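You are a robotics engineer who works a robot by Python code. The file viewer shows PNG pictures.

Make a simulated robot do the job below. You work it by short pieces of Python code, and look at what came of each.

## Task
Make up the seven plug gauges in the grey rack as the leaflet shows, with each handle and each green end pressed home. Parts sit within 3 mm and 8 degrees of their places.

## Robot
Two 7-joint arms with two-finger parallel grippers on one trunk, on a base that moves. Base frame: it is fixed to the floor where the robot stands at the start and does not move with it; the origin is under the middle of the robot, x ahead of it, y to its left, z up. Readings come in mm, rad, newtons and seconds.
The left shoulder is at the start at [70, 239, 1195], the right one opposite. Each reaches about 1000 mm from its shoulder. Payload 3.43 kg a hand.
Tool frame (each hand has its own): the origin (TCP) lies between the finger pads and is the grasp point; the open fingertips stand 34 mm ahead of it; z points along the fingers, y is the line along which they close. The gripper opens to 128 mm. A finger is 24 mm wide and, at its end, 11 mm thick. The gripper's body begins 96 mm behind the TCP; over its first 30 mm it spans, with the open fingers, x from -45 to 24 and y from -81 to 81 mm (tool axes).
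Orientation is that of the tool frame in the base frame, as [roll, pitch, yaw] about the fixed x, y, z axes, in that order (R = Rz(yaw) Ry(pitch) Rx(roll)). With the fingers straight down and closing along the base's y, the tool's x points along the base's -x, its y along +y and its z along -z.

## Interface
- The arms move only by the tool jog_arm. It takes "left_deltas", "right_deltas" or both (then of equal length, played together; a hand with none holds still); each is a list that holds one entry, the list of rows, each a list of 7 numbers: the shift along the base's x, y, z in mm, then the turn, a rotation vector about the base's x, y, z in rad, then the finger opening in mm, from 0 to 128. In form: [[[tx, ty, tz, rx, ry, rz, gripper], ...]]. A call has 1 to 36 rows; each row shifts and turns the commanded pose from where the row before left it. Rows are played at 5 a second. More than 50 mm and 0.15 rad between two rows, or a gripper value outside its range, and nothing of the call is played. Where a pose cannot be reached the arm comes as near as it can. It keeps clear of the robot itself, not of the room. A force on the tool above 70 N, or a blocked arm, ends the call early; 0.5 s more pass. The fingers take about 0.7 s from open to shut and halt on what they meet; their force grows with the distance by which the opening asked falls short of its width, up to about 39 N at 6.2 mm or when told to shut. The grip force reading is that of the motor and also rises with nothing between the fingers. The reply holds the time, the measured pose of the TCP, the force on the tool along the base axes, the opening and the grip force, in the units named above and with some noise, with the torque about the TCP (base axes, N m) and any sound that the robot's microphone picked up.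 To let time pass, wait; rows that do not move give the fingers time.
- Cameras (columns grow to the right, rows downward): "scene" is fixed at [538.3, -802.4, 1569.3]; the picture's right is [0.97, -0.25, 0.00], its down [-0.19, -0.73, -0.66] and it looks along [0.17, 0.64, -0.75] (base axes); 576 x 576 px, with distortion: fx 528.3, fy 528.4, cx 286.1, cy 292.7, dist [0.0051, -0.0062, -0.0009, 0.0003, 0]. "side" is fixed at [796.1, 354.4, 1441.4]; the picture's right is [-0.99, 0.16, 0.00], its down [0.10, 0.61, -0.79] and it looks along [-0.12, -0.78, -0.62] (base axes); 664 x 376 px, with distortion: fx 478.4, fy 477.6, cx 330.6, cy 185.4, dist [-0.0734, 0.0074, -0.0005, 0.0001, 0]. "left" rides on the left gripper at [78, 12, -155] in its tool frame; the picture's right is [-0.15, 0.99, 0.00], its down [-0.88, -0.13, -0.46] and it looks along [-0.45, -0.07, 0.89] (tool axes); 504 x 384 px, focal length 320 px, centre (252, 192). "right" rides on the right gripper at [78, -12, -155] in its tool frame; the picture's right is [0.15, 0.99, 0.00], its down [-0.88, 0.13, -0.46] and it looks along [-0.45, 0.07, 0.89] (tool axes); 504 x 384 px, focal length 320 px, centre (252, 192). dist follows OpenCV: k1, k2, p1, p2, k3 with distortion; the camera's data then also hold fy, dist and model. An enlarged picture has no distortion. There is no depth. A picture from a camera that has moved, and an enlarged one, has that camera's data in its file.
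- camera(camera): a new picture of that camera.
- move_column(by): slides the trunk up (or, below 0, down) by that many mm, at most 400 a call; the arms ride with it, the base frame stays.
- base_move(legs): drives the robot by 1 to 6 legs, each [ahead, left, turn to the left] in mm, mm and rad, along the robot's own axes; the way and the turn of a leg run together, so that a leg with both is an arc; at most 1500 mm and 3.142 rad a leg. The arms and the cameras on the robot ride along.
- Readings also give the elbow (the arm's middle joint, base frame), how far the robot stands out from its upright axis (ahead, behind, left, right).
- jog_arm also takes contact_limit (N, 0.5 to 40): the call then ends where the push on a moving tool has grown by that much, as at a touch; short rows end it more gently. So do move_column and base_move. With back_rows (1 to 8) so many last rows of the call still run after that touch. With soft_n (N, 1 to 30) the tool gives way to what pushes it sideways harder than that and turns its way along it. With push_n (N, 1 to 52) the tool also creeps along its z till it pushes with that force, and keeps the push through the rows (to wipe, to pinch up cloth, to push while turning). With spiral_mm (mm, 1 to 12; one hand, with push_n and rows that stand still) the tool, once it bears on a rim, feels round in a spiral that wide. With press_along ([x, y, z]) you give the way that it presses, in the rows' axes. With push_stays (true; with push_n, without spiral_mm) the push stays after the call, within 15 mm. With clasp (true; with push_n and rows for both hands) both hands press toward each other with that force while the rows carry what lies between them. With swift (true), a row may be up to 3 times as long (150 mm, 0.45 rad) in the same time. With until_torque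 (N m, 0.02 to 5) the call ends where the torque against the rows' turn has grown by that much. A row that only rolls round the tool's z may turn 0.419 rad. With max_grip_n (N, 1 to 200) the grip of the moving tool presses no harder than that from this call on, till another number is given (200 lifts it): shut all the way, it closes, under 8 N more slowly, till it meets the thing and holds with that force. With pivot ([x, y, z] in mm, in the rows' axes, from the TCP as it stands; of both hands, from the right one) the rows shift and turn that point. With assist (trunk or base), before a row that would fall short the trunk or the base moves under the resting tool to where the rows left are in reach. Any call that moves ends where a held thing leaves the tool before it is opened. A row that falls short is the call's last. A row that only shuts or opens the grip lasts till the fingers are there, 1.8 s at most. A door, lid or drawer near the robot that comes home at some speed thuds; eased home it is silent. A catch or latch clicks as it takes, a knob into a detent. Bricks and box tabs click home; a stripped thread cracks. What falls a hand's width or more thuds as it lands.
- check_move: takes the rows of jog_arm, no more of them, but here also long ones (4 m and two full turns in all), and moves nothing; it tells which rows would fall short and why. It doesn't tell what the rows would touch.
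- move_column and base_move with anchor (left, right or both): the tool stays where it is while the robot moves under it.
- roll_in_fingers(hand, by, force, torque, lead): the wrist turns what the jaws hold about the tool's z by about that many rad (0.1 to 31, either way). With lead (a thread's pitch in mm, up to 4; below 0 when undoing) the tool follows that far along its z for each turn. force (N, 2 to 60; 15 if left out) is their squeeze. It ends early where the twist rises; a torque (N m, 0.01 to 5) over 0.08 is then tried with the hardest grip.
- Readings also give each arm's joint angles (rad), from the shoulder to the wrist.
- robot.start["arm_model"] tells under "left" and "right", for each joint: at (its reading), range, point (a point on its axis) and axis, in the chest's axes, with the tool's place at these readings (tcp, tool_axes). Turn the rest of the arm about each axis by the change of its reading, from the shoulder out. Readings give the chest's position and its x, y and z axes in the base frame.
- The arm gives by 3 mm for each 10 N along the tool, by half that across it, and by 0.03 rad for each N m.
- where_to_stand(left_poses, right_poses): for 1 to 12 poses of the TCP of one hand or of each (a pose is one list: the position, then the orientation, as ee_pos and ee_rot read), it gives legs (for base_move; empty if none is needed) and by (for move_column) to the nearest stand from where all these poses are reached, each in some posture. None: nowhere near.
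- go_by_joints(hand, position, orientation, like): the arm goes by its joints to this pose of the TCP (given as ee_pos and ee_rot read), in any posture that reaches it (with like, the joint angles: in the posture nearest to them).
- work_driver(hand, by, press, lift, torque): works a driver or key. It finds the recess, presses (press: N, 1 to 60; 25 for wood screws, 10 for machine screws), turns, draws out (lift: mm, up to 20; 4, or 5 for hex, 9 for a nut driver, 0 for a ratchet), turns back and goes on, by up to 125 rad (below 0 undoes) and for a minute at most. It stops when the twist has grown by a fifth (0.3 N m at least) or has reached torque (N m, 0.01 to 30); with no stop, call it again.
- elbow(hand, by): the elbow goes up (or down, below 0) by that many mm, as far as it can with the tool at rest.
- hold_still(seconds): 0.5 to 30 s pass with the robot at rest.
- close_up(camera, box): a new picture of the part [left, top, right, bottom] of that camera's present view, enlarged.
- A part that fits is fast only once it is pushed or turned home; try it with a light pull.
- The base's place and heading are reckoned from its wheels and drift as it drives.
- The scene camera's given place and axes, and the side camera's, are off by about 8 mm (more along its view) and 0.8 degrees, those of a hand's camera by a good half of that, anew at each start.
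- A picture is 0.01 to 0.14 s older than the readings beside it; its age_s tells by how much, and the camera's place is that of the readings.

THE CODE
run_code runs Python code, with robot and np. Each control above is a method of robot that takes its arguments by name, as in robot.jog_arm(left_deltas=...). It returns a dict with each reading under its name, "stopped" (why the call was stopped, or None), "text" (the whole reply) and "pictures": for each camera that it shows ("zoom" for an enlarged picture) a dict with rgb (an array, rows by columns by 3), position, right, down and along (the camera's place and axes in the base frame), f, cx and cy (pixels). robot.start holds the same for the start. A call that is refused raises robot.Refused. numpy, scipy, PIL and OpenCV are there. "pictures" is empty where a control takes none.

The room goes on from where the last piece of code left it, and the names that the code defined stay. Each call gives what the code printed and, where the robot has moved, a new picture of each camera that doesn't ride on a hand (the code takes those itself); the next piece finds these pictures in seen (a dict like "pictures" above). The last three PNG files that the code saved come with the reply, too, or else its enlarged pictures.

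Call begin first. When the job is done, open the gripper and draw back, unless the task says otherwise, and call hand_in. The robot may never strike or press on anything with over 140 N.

Request:
begin()

```text
The code runs in /workdir/runs/start0.
time: 0.0
left_ee_pos: [610.3, -53.7, 1117.9]
left_ee_rot: [3.139, -0.003, 3.14]
left_contact_force: [-0.1, -0.1, -0.1]
left_moment: [0.0, -0.01, 0.03]
left_opening: 128.0
left_grip_force: 0.0
left_joint angles: [1.642, 0.087, -1.22, 1.4, 1.58, -1.932, 1.326]
left_elbow: [498.3, 245.4, 1235.9]
right_ee_pos: [379.7, -474.8, 1090.0]
right_ee_rot: [-3.14, -0.001, -3.141]
right_contact_force: [-0.6, -0.1, 0.0]
right_moment: [-0.04, -0.01, 0.0]
right_opening: 127.9
right_grip_force: 0.2
right_joint angles: [1.119, 1.48, -0.651, 2.222, -1.307, 1.963, -2.365]
right_elbow: [132.2, -664.2, 1189.5]
trunk travel left (down, up): [-675.0, 265.0]
robot x, y, heading: [-1.0, -1.2, 0.0]
stands out: [658.0, 299.0, 321.0, 744.0]
chest position: [3.8, -3.2, 1194.8]
chest axes: [[1.0, 0.0, -0.0035], [0.0, 1.0, 0.0021], [0.0035, -0.0021, 1.0]]
at 0 s; pictures: scene, side
```

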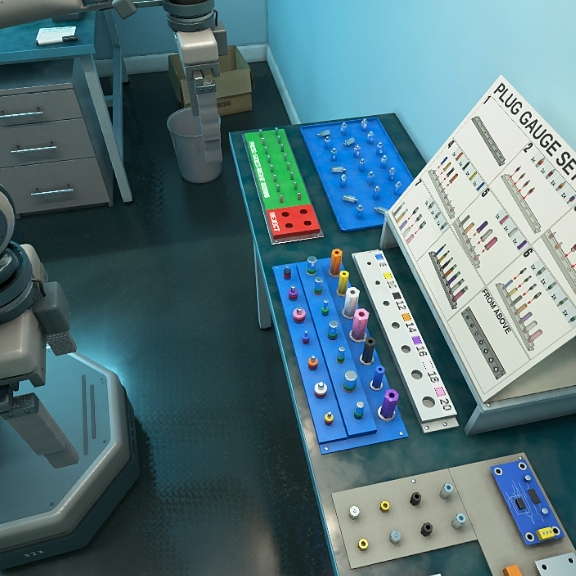

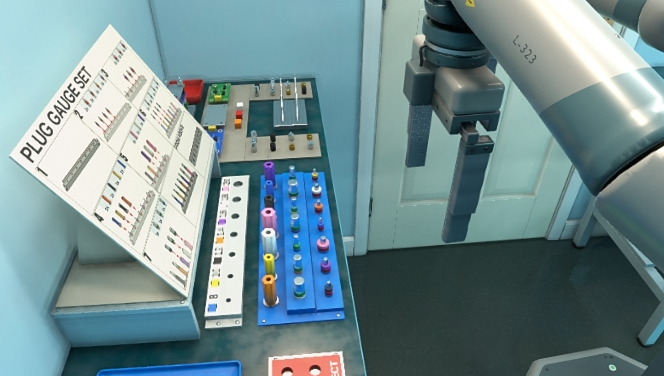

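```python
from PIL import Image
import os
def sv(p,name):
    Image.fromarray(np.asarray(p['rgb']).astype(np.uint8)).save(name)
r=robot.close_up(camera='scene',box=[380,70,576,410]); print(r['text']); sv(r['pictures']['zoom'],'a.png')
r=robot.close_up(camera='scene',box=[265,240,465,460]); sv(r['pictures']['zoom'],'b.png')
r=robot.close_up(camera='side',box=[0,20,220,310]); sv(r['pictures']['zoom'],'c.png')
print(robot.start.keys()); print(robot.start['arm_model'])
```

```text
1.70 times; it has an f, cx and cy of its own
dict_keys(['stopped', 'text', 'time', 'left_ee_pos', 'left_ee_rot', 'left_contact_force', 'left_moment', 'left_opening', 'left_grip_force', 'left_joint angles', 'left_elbow', 'right_ee_pos', 'right_ee_rot', 'right_contact_force', 'right_moment', 'right_opening', 'right_grip_force', 'right_joint angles', 'right_elbow', 'trunk travel left (down, up)', 'robot x, y, heading', 'stands out', 'chest position', 'chest axes', 'pictures', 'arm_model'])
{'left': {'at': [1.64235, 0.08779, -1.21981, 1.39923, 1.5797, -1.93295, 1.3261], 'range': [[-1.15192, 2.96706], [-0.40143, 2.56563], [-2.56563, 2.56563], [0.03491, 2.51327], [-2.86234, 2.86234], [-2.00713, 2.00713], [-3.00197, 3.00197]], 'point': [[65.8, 165.8, 0.2], [65.8, 242.0, 0.1], [193.4, 253.3, 9.7], [493.2, 249.1, 43.5], [549.0, 159.5, 82.6], [600.5, -47.9, 164.6], [600.9, -48.0, 109.6]], 'axis': [[0.0, -1.0, 0.0021], [-0.075, 0.0021, 0.9972], [-0.9933, -0.0877, -0.0746], [0.1005, -0.3445, -0.9334], [-0.225, 0.906, -0.3586], [-0.97, -0.2429, -0.0052], [-0.0062, 0.0033, 1.0]], 'slides': [False, False, False, False, False, False, False], 'tcp': [602.0, -48.6, -71.4], 'tool_axes': [[-1.0, -0.0006, -0.0062], [-0.0006, 1.0, -0.0033], [0.0062, -0.0033, -1.0]]}, 'right': {'at': [1.11911, 1.47934, -0.65118, 2.22233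, -1.30812, 1.96437, -2.36527], 'range': [[-1.15192, 2.96706], [-0.40143, 2.56563], [-2.56563, 2.56563], [0.03491, 2.51327], [-2.86234, 2.86234], [-2.00713, 2.00713], [-3.00197, 3.00197]], 'point': [[65.8, -160.7, 0.9], [65.8, -236.9, 1.1], [76.3, -364.9, -3.7], [130.0, -661.7, -0.1], [220.5, -616.6, 49.4], [370.8, -468.1, 137.4], [371.1, -468.3, 82.4]], 'axis': [[0.0, -1.0, 0.0021], [-0.4333, -0.0019, -0.9013], [0.0823, -0.9959, -0.0374], [-0.4513, -0.0707, 0.8896], [0.6567, 0.6487, 0.3847], [-0.7007, 0.7134, -0.0068], [0.0057, -0.0039, -1.0]], 'slides': [False, False, False, False, False, False, False], 'tcp': [372.1, -469.0, -98.6], 'tool_axes': [[-1.0, -0.0002, -0.0057], [-0.0002, 1.0, -0.0039], [0.0057, -0.0039, -1.0]]}}
at 0 s; pictures: a.png, b.png, c.png
```

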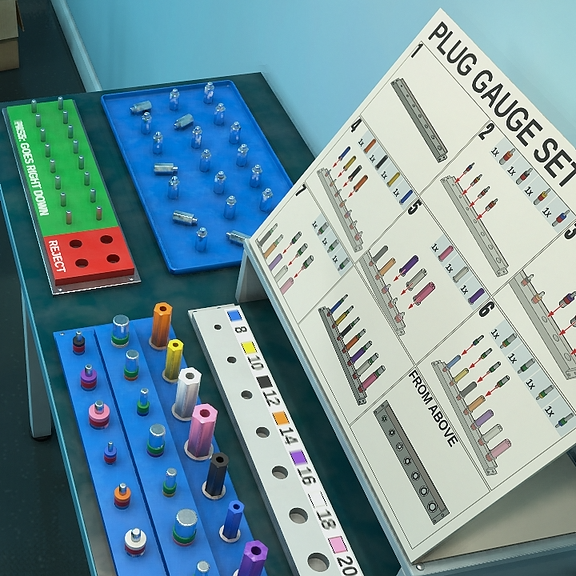

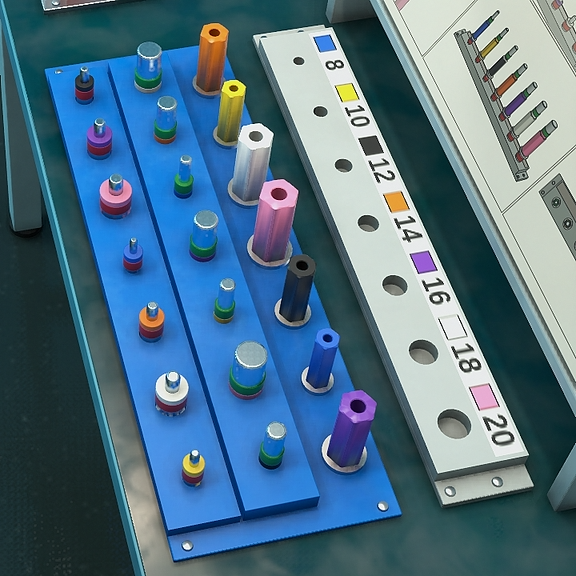

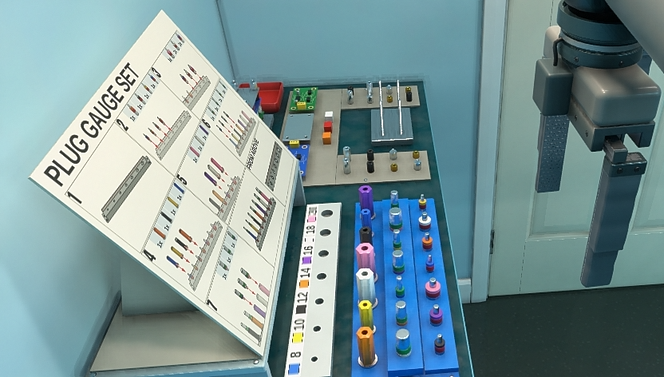

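```python
import cv2
from scipy.spatial.transform import Rotation as Rot
np.set_printoptions(precision=2,suppress=True,linewidth=160)
def ray(p,u,v):
    fx=p['f']; fy=p.get('fy',fx) or fx
    if p.get('dist') is not None:
        K=np.array([[fx,0,p['cx']],[0,fy,p['cy']],[0,0,1.]])
        x,y=cv2.undistortPoints(np.array([[[u,v]]],float),K,np.array(p['dist'],float))[0,0]
    else: x,y=(u-p['cx'])/fx,(v-p['cy'])/fy
    d=np.array(p['right'])*x+np.array(p['down'])*y+np.array(p['along'])
    return np.array(p['position'],float),d/np.linalg.norm(d)
def tri(rs):
    A=np.zeros((3,3));b=np.zeros(3)
    for o,d in rs:
        M=np.eye(3)-np.outer(d,d);A+=M;b+=M@o
    x=np.linalg.solve(A,b)
    return x,[float(np.linalg.norm(np.cross(x-o,d))) for o,d in rs]
def onz(p,u,v,z):
    o,d=ray(p,u,v);return o+d*(z-o[2])/d[2]
S=robot.start['pictures']
print({k:v for k,v in S['scene'].items() if k!='rgb'})
for n,a,b in [('h20',(428,402),(238,184)),('h8',(369,261),(226,300)),('orange top',(336,252),(269,278)),('purple top',(391,394),(269,164)),('redblk',(287,268),(328,283)),('redyel',(329,413),(315,170)),('leafTL',(501,76),(9,155)),('leafBR',(483,402),(214,141)),('leafBL',(385,214),(186,298))]:
    print(n,tri([ray(S['scene'],*a),ray(S['side'],*b)]))
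for c in ['left','right']:
    r=robot.camera(camera=c); p=r['pictures'][c]; sv(p,c+'.png'); print({k:v for k,v in p.items() if k!='rgb'})
```

```text
{'position': array([ 538.3, -802.4, 1569.3]), 'right': array([ 0.97, -0.25,  0.  ]), 'down': array([-0.19, -0.73, -0.66]), 'along': array([ 0.17,  0.64, -0.75]), 'f': 528.3, 'cx': 286.1, 'cy': 292.7, 'fy': 528.4, 'dist': array([ 0.01, -0.01, -0.  ,  0.  ,  0.  ]), 'model': 'radial', 'age_s': 0.039}
h20 (array([ 862.18, -451.47,  829.65]), [0.06605678306475962, 0.0660567830649723])
h8 (array([ 881.11, -141.17,  838.53]), [1.9557592708140477, 1.955759270814053])
orange top (array([ 810.46, -140.44,  879.46]), [1.6274565975942208, 1.6274565975945765])
purple top (array([ 794.08, -447.09,  876.25]), [0.0907263100672736, 0.09072631006740604])
redblk (array([ 718.45, -135.95,  856.16]), [2.9653189896430914, 2.9653189896429786])
redyel (array([ 700.32, -442.27,  853.6 ]), [0.5496466739400616, 0.5496466739399134])
leafTL (array([1072.33, -103.56, 1164.56]), [2.8350691664655288, 2.835069166465074])
leafBR (array([ 903.24, -507.24,  905.41]), [0.8352757228666663, 0.835275722866741])
leafBL (array([924.62, -93.5 , 909.58]), [3.8087313726799668, 3.8087313726795076])
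{'position': array([ 532.1,  -42.4, 1272.7]), 'right': array([ 0.15,  0.99, -0.  ]), 'down': array([ 0.88, -0.13,  0.45]), 'along': array([ 0.45, -0.07, -0.89]), 'f': 320.4, 'cx': 252.0, 'cy': 192.0, 'age_s': 0.045}
{'position': array([ 302.8, -486. , 1247.7]), 'right': array([-0.15,  0.99, -0.  ]), 'down': array([0.88, 0.13, 0.45]), 'along': array([ 0.45,  0.07, -0.89]), 'f': 320.4, 'cx': 252.0, 'cy': 192.0, 'age_s': 0.037}
at 0 s; pictures: left.png, right.png
```

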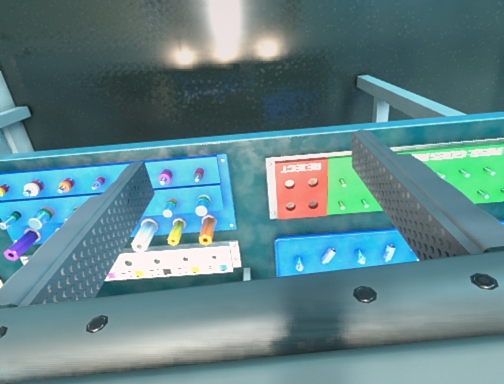

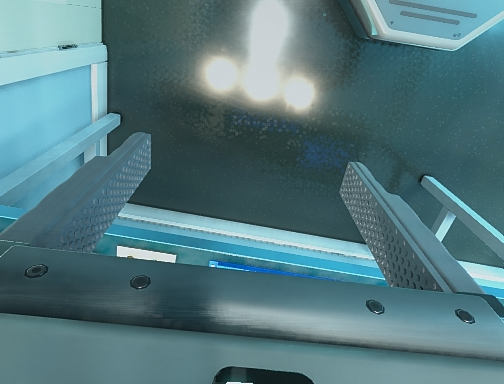

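```python
poses=[[x,y,z,np.pi,0,np.pi] for x,y in [(700,-442),(718,-136),(881,-141),(862,-451)] for z in (880,1020)]
try:
    r=robot.where_to_stand(right_poses=poses); print(r['text'])
except Exception as e: print(e)
for z in (100,200,300): print(onz(S['scene'],138,440,z))
print(onz(S['scene'],300,440,810),onz(S['scene'],250,230,810))
r=robot.base_move(legs=[[190,-60,0]]); print(r['text'])
```

```text
legs: [[300.0, 75.0, 0.0]]
by: 0.0
[292.75  -3.45 100.  ]
[309.46 -57.82 200.  ]
[ 326.17 -112.2   300.  ]
[ 652.35 -452.86  810.  ] [679.3   36.98 810.  ]
time: 2.4
left_ee_pos: [793.0, -114.4, 1119.3]
left_ee_rot: [3.139, -0.003, 3.138]
left_contact_force: [-0.6, 1.1, -0.2]
left_moment: [0.01, 0.01, -0.01]
left_opening: 128.0
left_grip_force: 0.0
left_joint angles: [1.642, 0.089, -1.22, 1.401, 1.581, -1.934, 1.328]
left_elbow: [678.9, 183.6, 1240.4]
right_ee_pos: [563.1, -533.5, 1091.4]
right_ee_rot: [3.141, -0.001, 3.14]
right_contact_force: [-0.5, 0.0, -0.1]
right_moment: [-0.01, 0.0, -0.02]
right_opening: 127.9
right_grip_force: 0.1
right_joint angles: [1.119, 1.48, -0.651, 2.222, -1.307, 1.965, -2.367]
right_elbow: [316.9, -724.3, 1192.0]
trunk travel left (down, up): [-675.0, 265.0]
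robot x, y, heading: [183.4, -60.2, -0.003]
stands out: [657.0, 299.0, 321.0, 744.0]
chest position: [188.1, -62.1, 1195.7]
chest axes: [[1.0, -0.002, -0.0031], [0.002, 1.0, 0.0019], [0.0031, -0.0019, 1.0]]
at 2 s; pictures: scene, side
```

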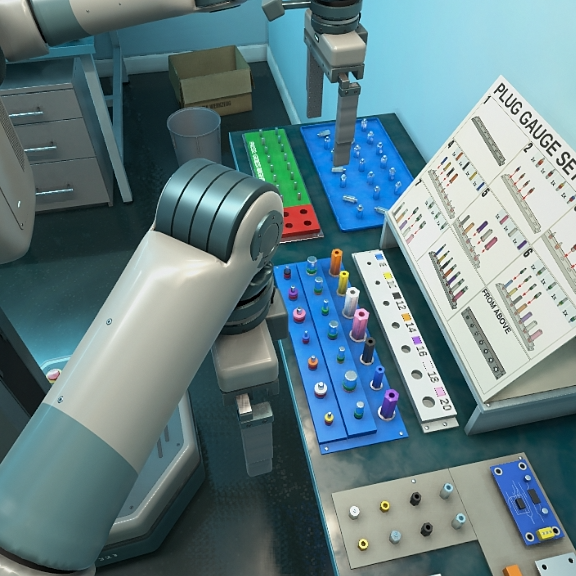

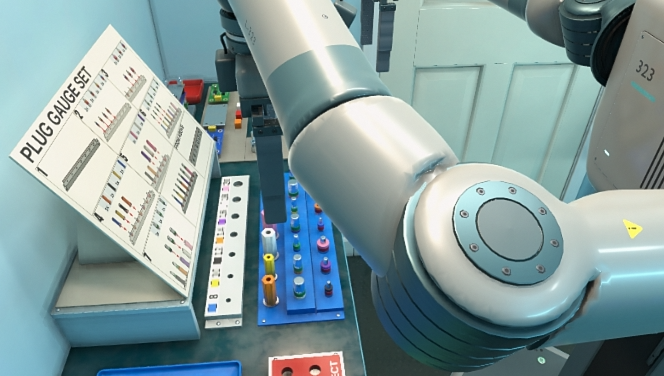

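```python
RD=Rot.from_euler('xyz',[np.pi,0,np.pi])
last={'r':r}
def rd():
    last['r']=robot.hold_still(seconds=0.5); return last['r']
def pose(h,r=None):
    r=r or last['r']
    return np.array(r[h+'_ee_pos'],float),Rot.from_euler('xyz',r[h+'_ee_rot'])
grip={'left':128.,'right':128.}
def rows_to(h,p,R=None,g=None,step=40.,astep=0.12,p0=None,R0=None):
    a,Ra=pose(h)
    if p0 is not None:a=p0
    if R0 is not None:Ra=R0
    d=np.array(p,float)-a
    rv=(R*Ra.inv()).as_rotvec() if R is not None else np.zeros(3)
    n=max(1,int(np.ceil(max(np.linalg.norm(d)/step,np.linalg.norm(rv)/astep))))
    g=grip[h] if g is None else g
    return [list(map(float,list(d/n)+list(rv/n)+[g])) for i in range(n)]
def jog(h,rows,**k):
    r=robot.jog_arm(**{h+'_deltas':[rows]},**k); last['r']=r; grip[h]=rows[-1][6]
    if r['stopped']: print('STOPPED',r['stopped'])
    return r
def show(h,r=None):
    r=r or last['r']
    print(h,'pos',np.array(r[h+'_ee_pos']),'rot',np.round(r[h+'_ee_rot'],3).tolist(),'F',np.array(r[h+'_contact_force']),'M',np.array(r[h+'_moment']),'open',r[h+'_opening'],'gf',r[h+'_grip_force'])
def cam(c):
    return robot.camera(camera=c)['pictures'][c]
def zoom(c,box):
    return robot.close_up(camera=c,box=[int(round(x)) for x in box])['pictures']['zoom']
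Rt=Rot.from_rotvec([0,-np.radians(43),0])*RD
tp=np.array([670,-290,1230])-Rt.apply([78,12,-155]);print(tp)
rows=rows_to('left',tp,Rt)
print(robot.check_move(left_deltas=[rows])['text'])
```

```text
[ 832.76 -302.   1169.84]
every row is in reach
at 2 s; pictures: scene, side
```

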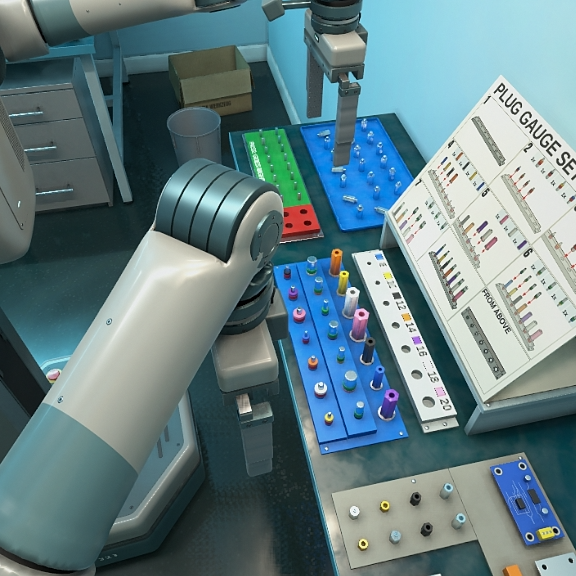

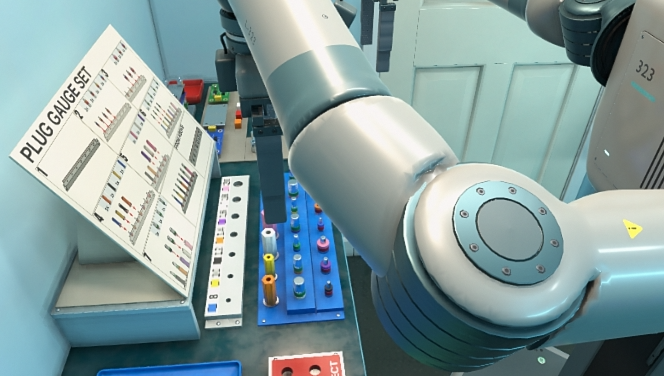

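```python
jog('left',rows);show('left')
p=cam('left')
def svr(p,name,s=1):
    im=Image.fromarray(np.asarray(p['rgb']).astype(np.uint8)).rotate(180)
    if s!=1: im=im.resize((int(im.width*s),int(im.height*s)),Image.LANCZOS)
    im.save(name)
svr(p,'a.png',2)
```

```text
left pos [ 834.3 -300.8 1167.8] rot [-3.137, 0.75, -3.135] F [ 0.5  0.9 -0.2] M [-0.01  0.   -0.01] open 128.0 gf 0.0
at 4 s; pictures: scene, side, a.png
```

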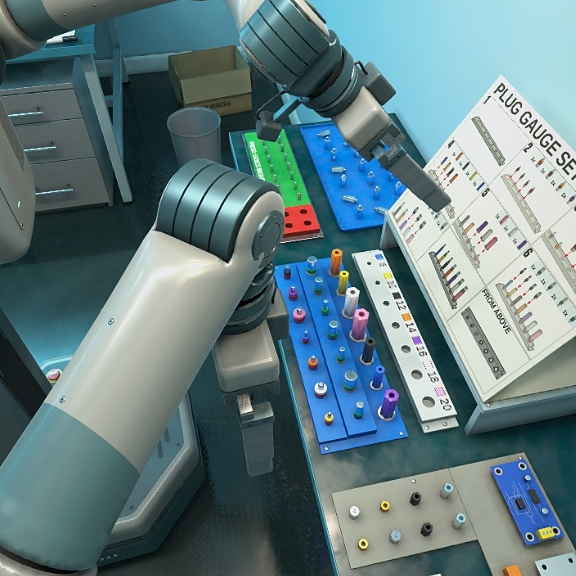

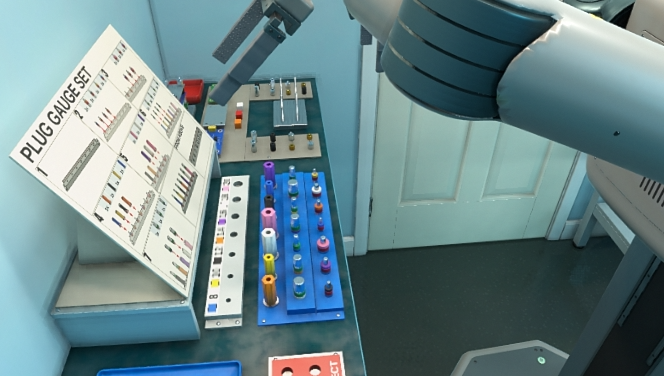

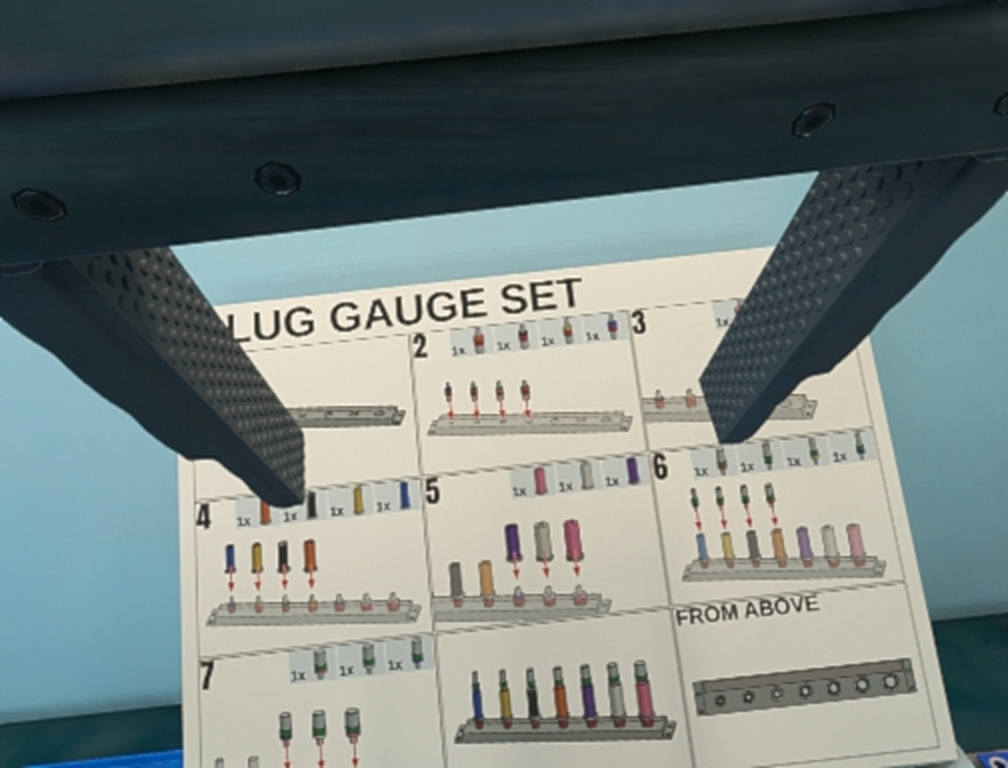

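```python
def box_r(l,t,r_,b): # from 2x rotated picture
    return [504-r_/2,384-b/2,504-l/2,384-t/2]
svr(zoom('left',box_r(405,290,655,480)),'a.png',2)
svr(zoom('left',box_r(430,600,690,768)),'b.png',2)
svr(zoom('left',box_r(670,570,940,768)),'c.png',2)
```

```text
at 4 s; pictures: a.png, b.png, c.png
```

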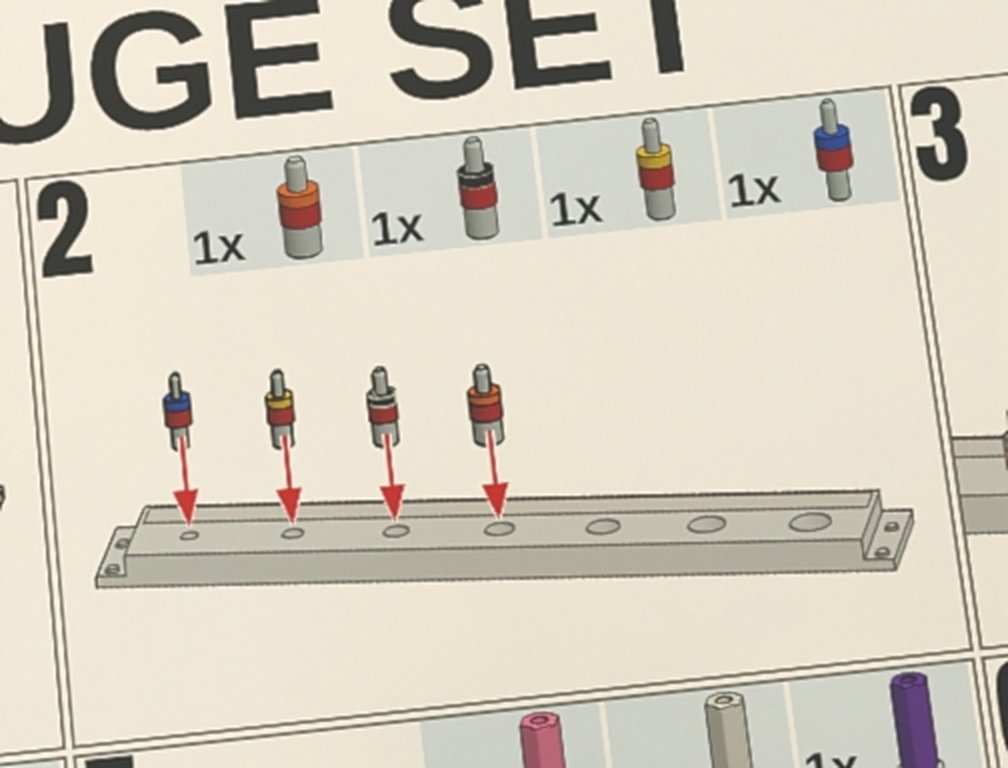

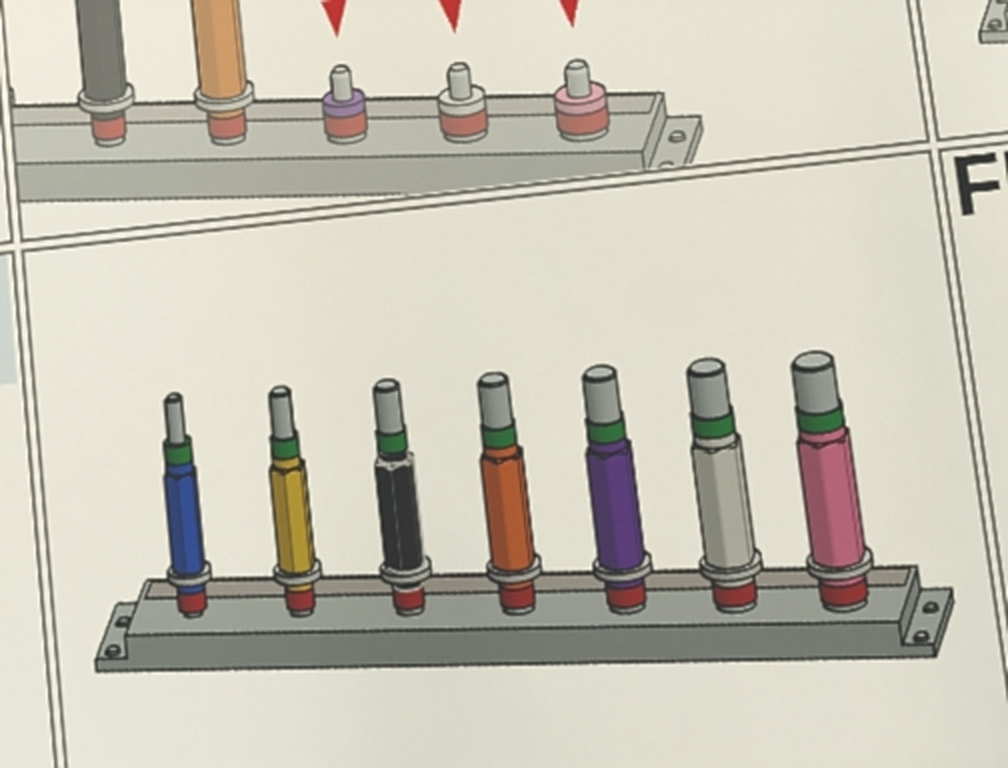

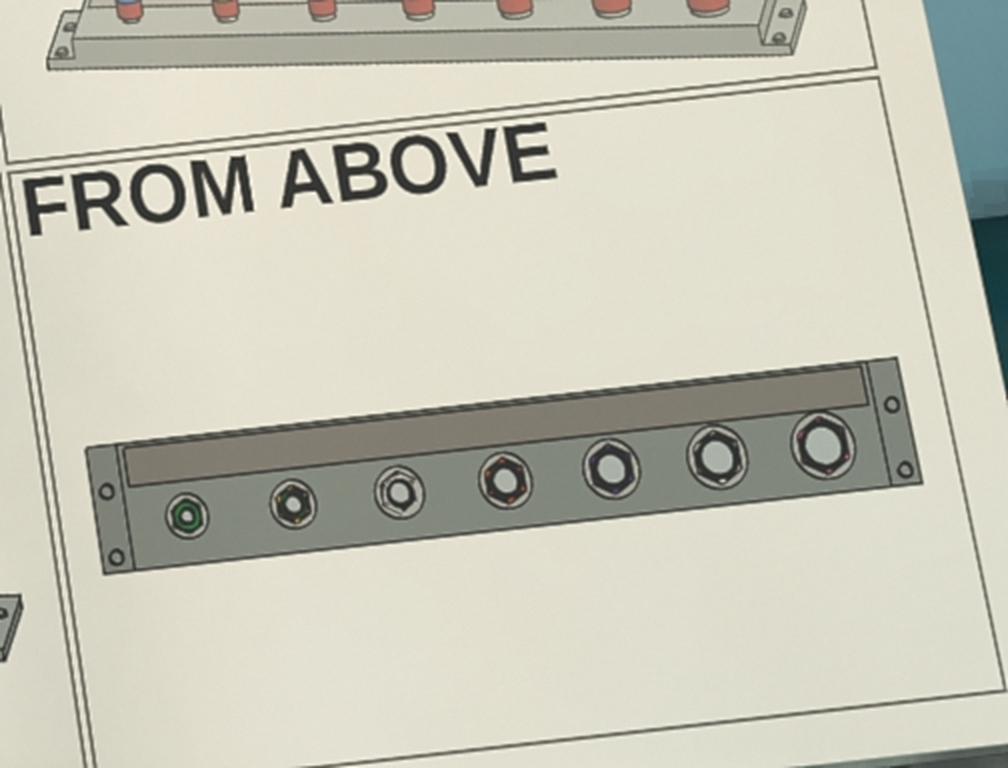

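```python
svr(zoom('left',box_r(185,470,440,660)),'a.png',2)
svr(zoom('left',box_r(420,440,680,635)),'b.png',2)
svr(zoom('left',box_r(650,415,910,610)),'c.png',2)
```

```text
at 4 s; pictures: a.png, b.png, c.png
```

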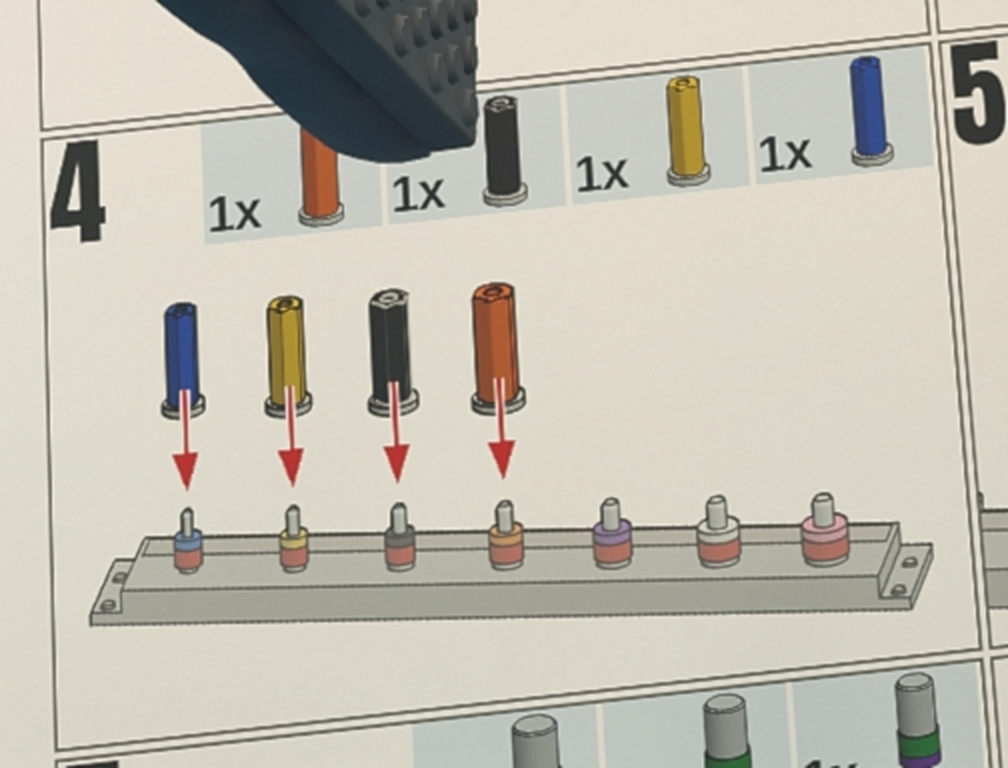

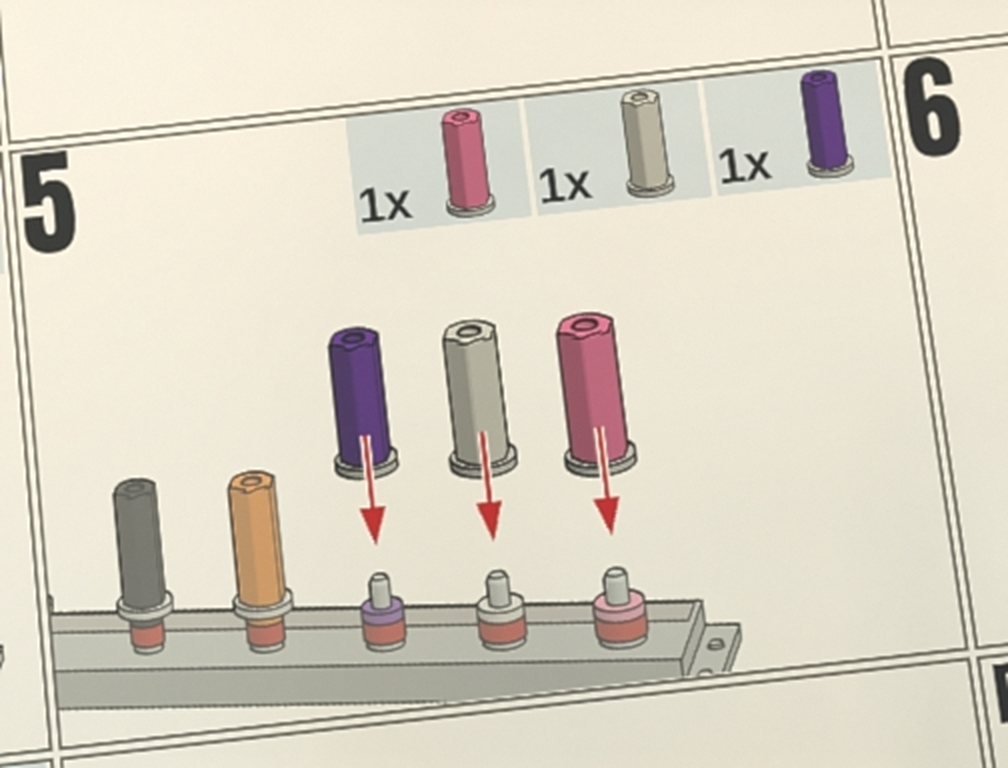

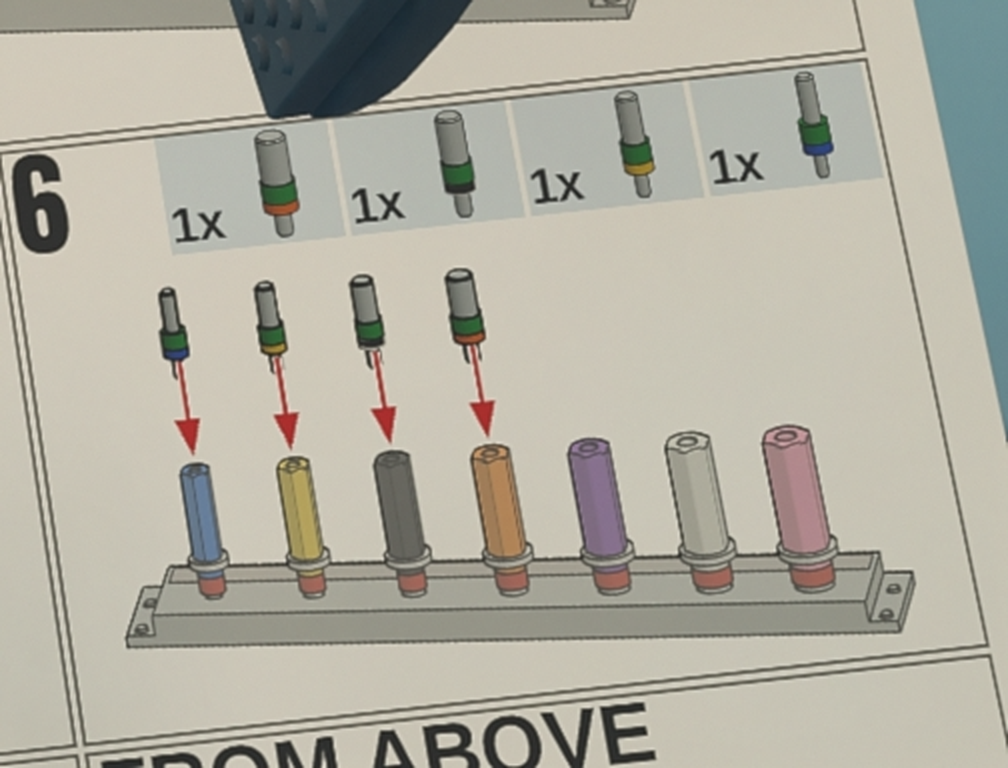

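```python
a=zoom('left',box_r(190,620,440,768)); b=zoom('left',box_r(770,640,930,730))
def arr(p,rot=True):
    x=np.asarray(p['rgb']).astype(np.uint8)
    return x[::-1,::-1].copy() if rot else x
def mont(ims,name,cols=2,s=1):
    H=max(i.shape[0] for i in ims);W=max(i.shape[1] for i in ims)
    rws=(len(ims)+cols-1)//cols
    M=np.zeros((H*rws,W*cols,3),np.uint8)
    for k,i in enumerate(ims): M[(k//cols)*H:(k//cols)*H+i.shape[0],(k%cols)*W:(k%cols)*W+i.shape[1]]=i
    im=Image.fromarray(M)
    if s!=1: im=im.resize((int(im.width*s),int(im.height*s)),Image.LANCZOS)
    im.save(name)
mont([arr(a),arr(b)],'a.png',1,1.7)
jog('left',rows_to('left',[830,-300,1260]))
p=cam('left');svr(p,'b.png',2)
```

```text
at 7 s; pictures: scene, side, a.png, b.png
```

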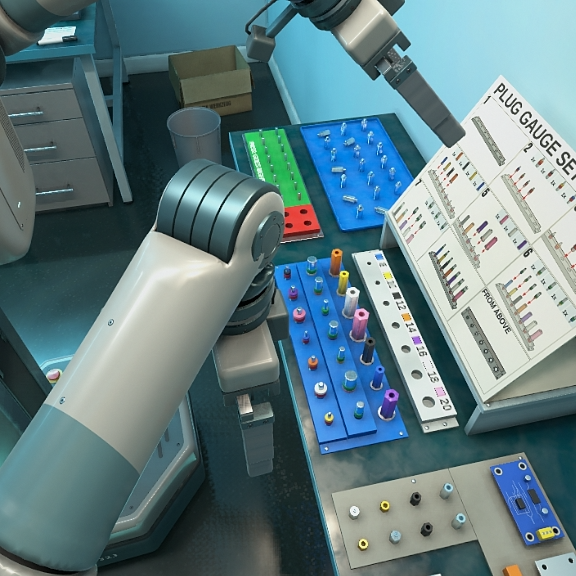

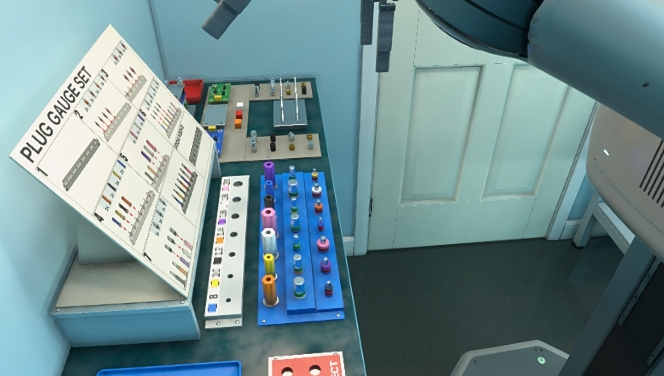

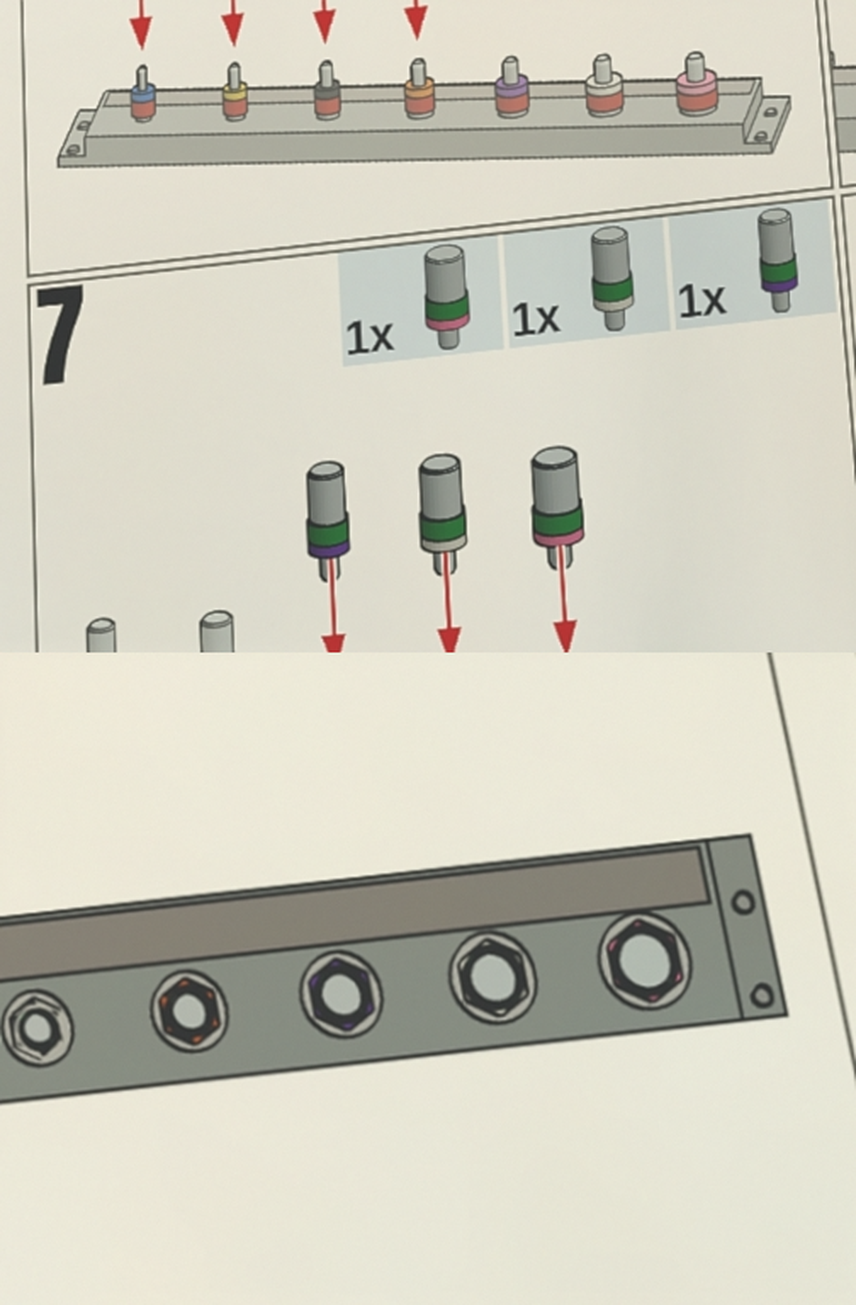

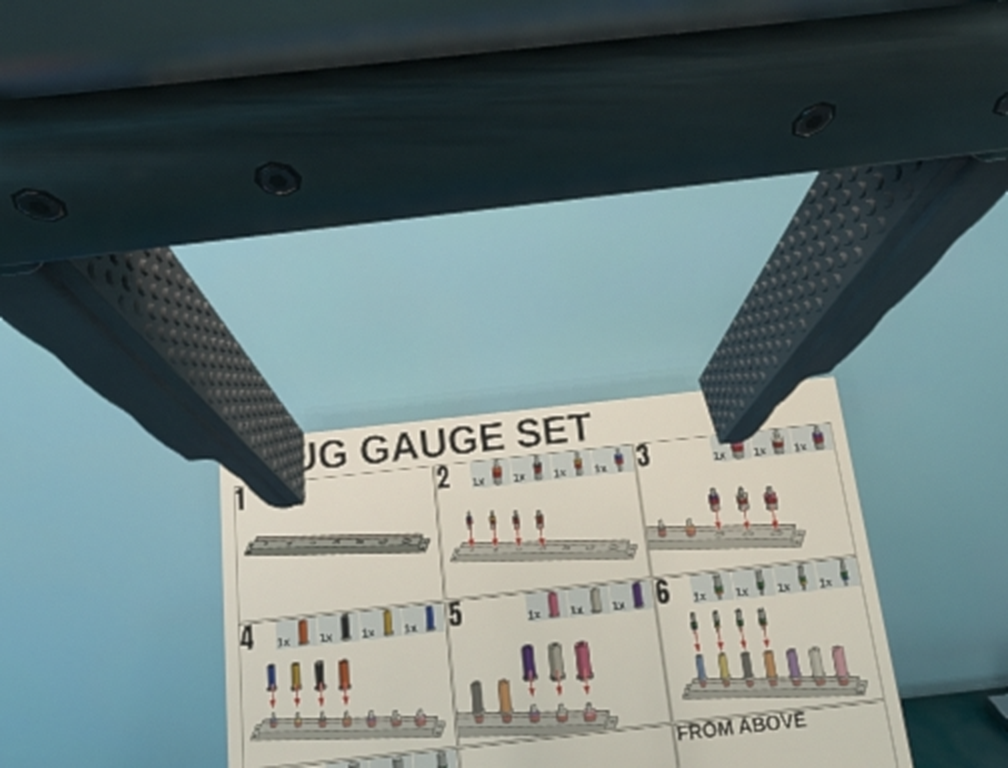

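```python
svr(zoom('left',box_r(630,410,860,585)),'a.png',2)
rows=rows_to('left',[600,120,1150],RD)
print(robot.check_move(left_deltas=[rows])['text'])
jog('left',rows);show('left')
rows=rows_to('right',[740,-300,1060],RD)
print(robot.check_move(right_deltas=[rows])['text'])
jog('right',rows);show('right');print(last['r']['right_joint angles'],last['r']['right_elbow'])
p=cam('right');svr(p,'b.png',2)
```

```text
every row is in reach
left pos [ 599.9  119.2 1152.5] rot [3.138, 0.006, 3.14] F [ 0.9 -0.8 -0.6] M [ 0.02  0.   -0.03] open 128.0 gf 0.0
every row is in reach
right pos [ 739.4 -296.1 1061.6] rot [-3.14, -0.001, 3.14] F [-0.2  0.3 -0.6] M [-0.02 -0.02  0.01] open 127.9 gf 0.1
[1.649, 0.801, -1.381, 1.941, -1.429, 1.778, -1.983] [572.1, -587.0, 1224.1]
at 13 s; pictures: scene, side, a.png, b.png
```

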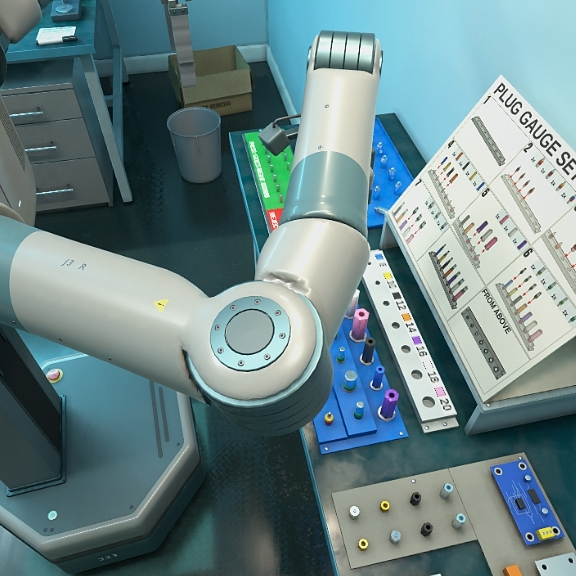

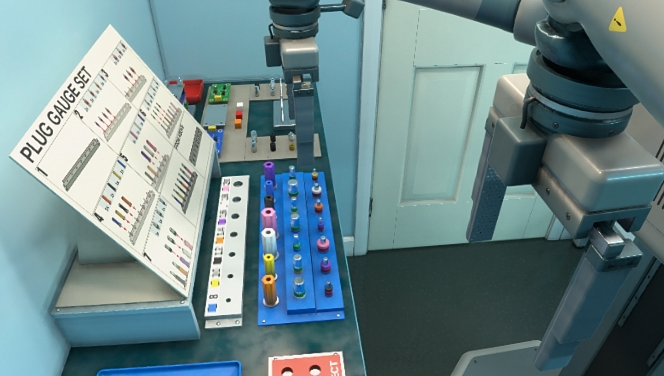

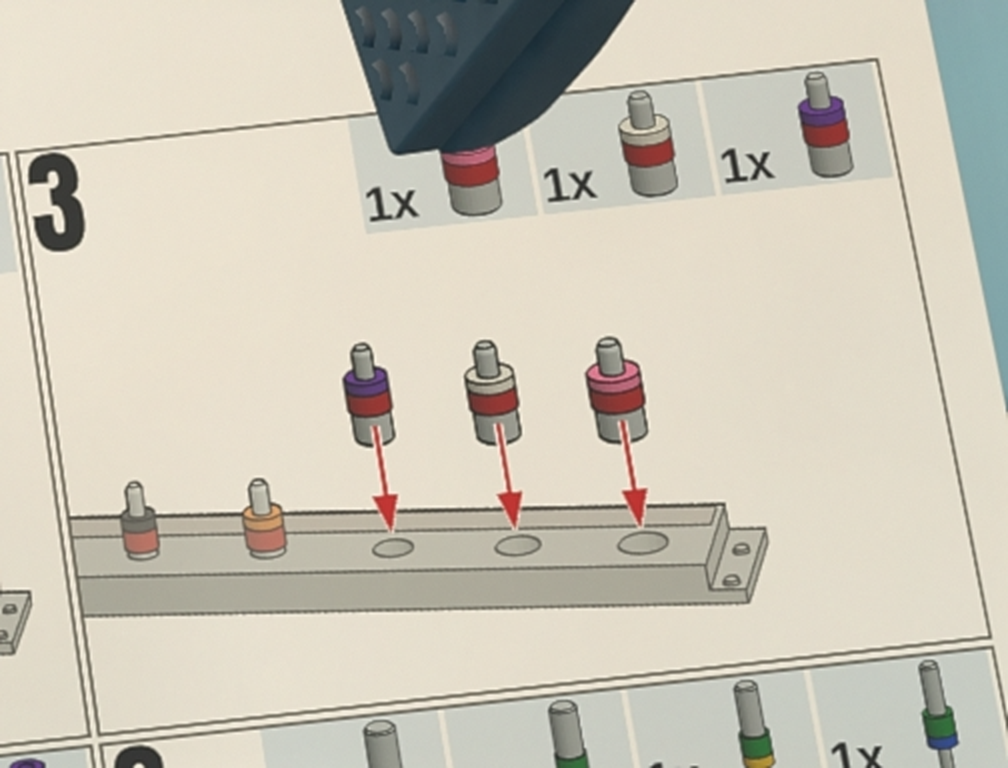

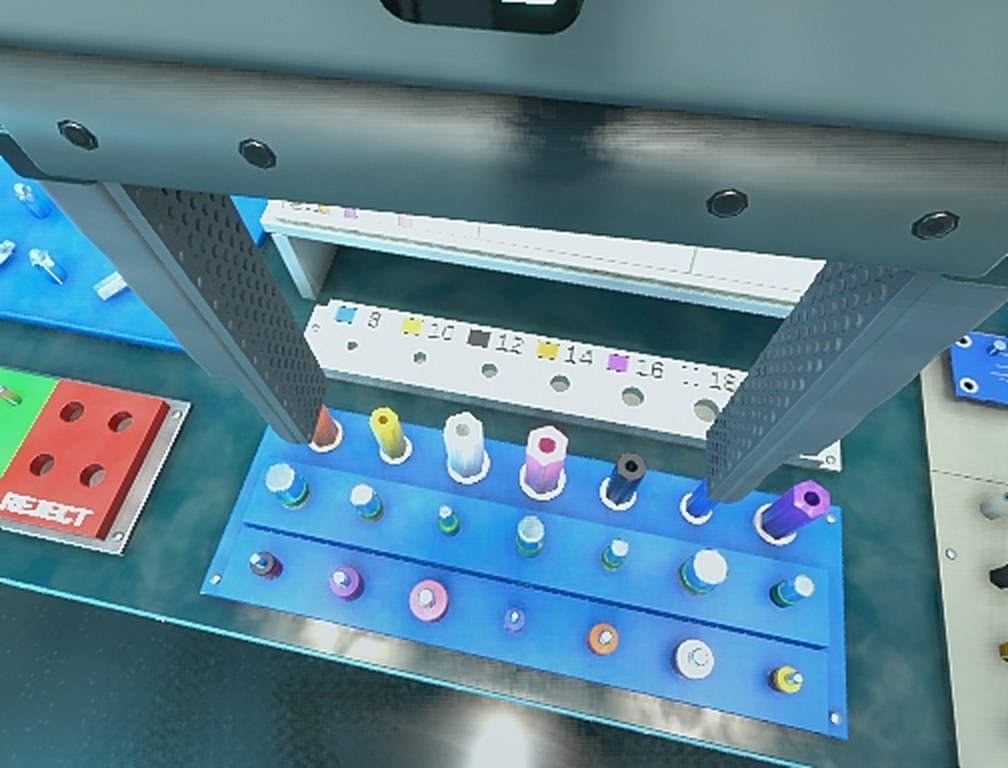

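```python
import time
for i in range(4):
    r=rd(); print(r['right_ee_pos'],r['right_ee_rot'],r['right_contact_force'])
t=time.time()
z=zoom('right',box_r(320,280,620,508)); print(time.time()-t); svr(z,'a.png',2); print({k:(v.tolist() if hasattr(v,'tolist') else v) for k,v in z.items() if k!='rgb'})
z=zoom('right',box_r(220,440,560,700)); svr(z,'b.png',2)
z=zoom('right',box_r(520,450,860,710)); svr(z,'c.png',2)
print(robot.camera(camera='right').keys())
```

```text
[739.4, -296.2, 1061.8] [-3.14, -0.001, 3.14] [-0.7, -0.1, 0.7]
[739.4, -296.2, 1061.8] [-3.14, -0.001, 3.14] [0.1, -0.5, -0.3]
[739.4, -296.1, 1061.8] [-3.14, -0.001, 3.14] [-0.5, -0.2, -0.4]
[739.4, -296.1, 1061.8] [-3.14, -0.001, 3.14] [0.0, 0.1, -0.4]
0.9860506057739258
{'position': [661.0, -309.0, 1218.4], 'right': [-0.1462, 0.9893, -0.0001], 'down': [0.8814, 0.1303, 0.4539], 'along': [0.449, 0.0662, -0.8911], 'f': 1076.4, 'cx': 194.9, 'cy': 208.8, 'age_s': 0.03}
dict_keys(['stopped', 'text', 'taken', 'pictures'])
at 15 s; pictures: scene, side, a.png, b.png, c.png
```

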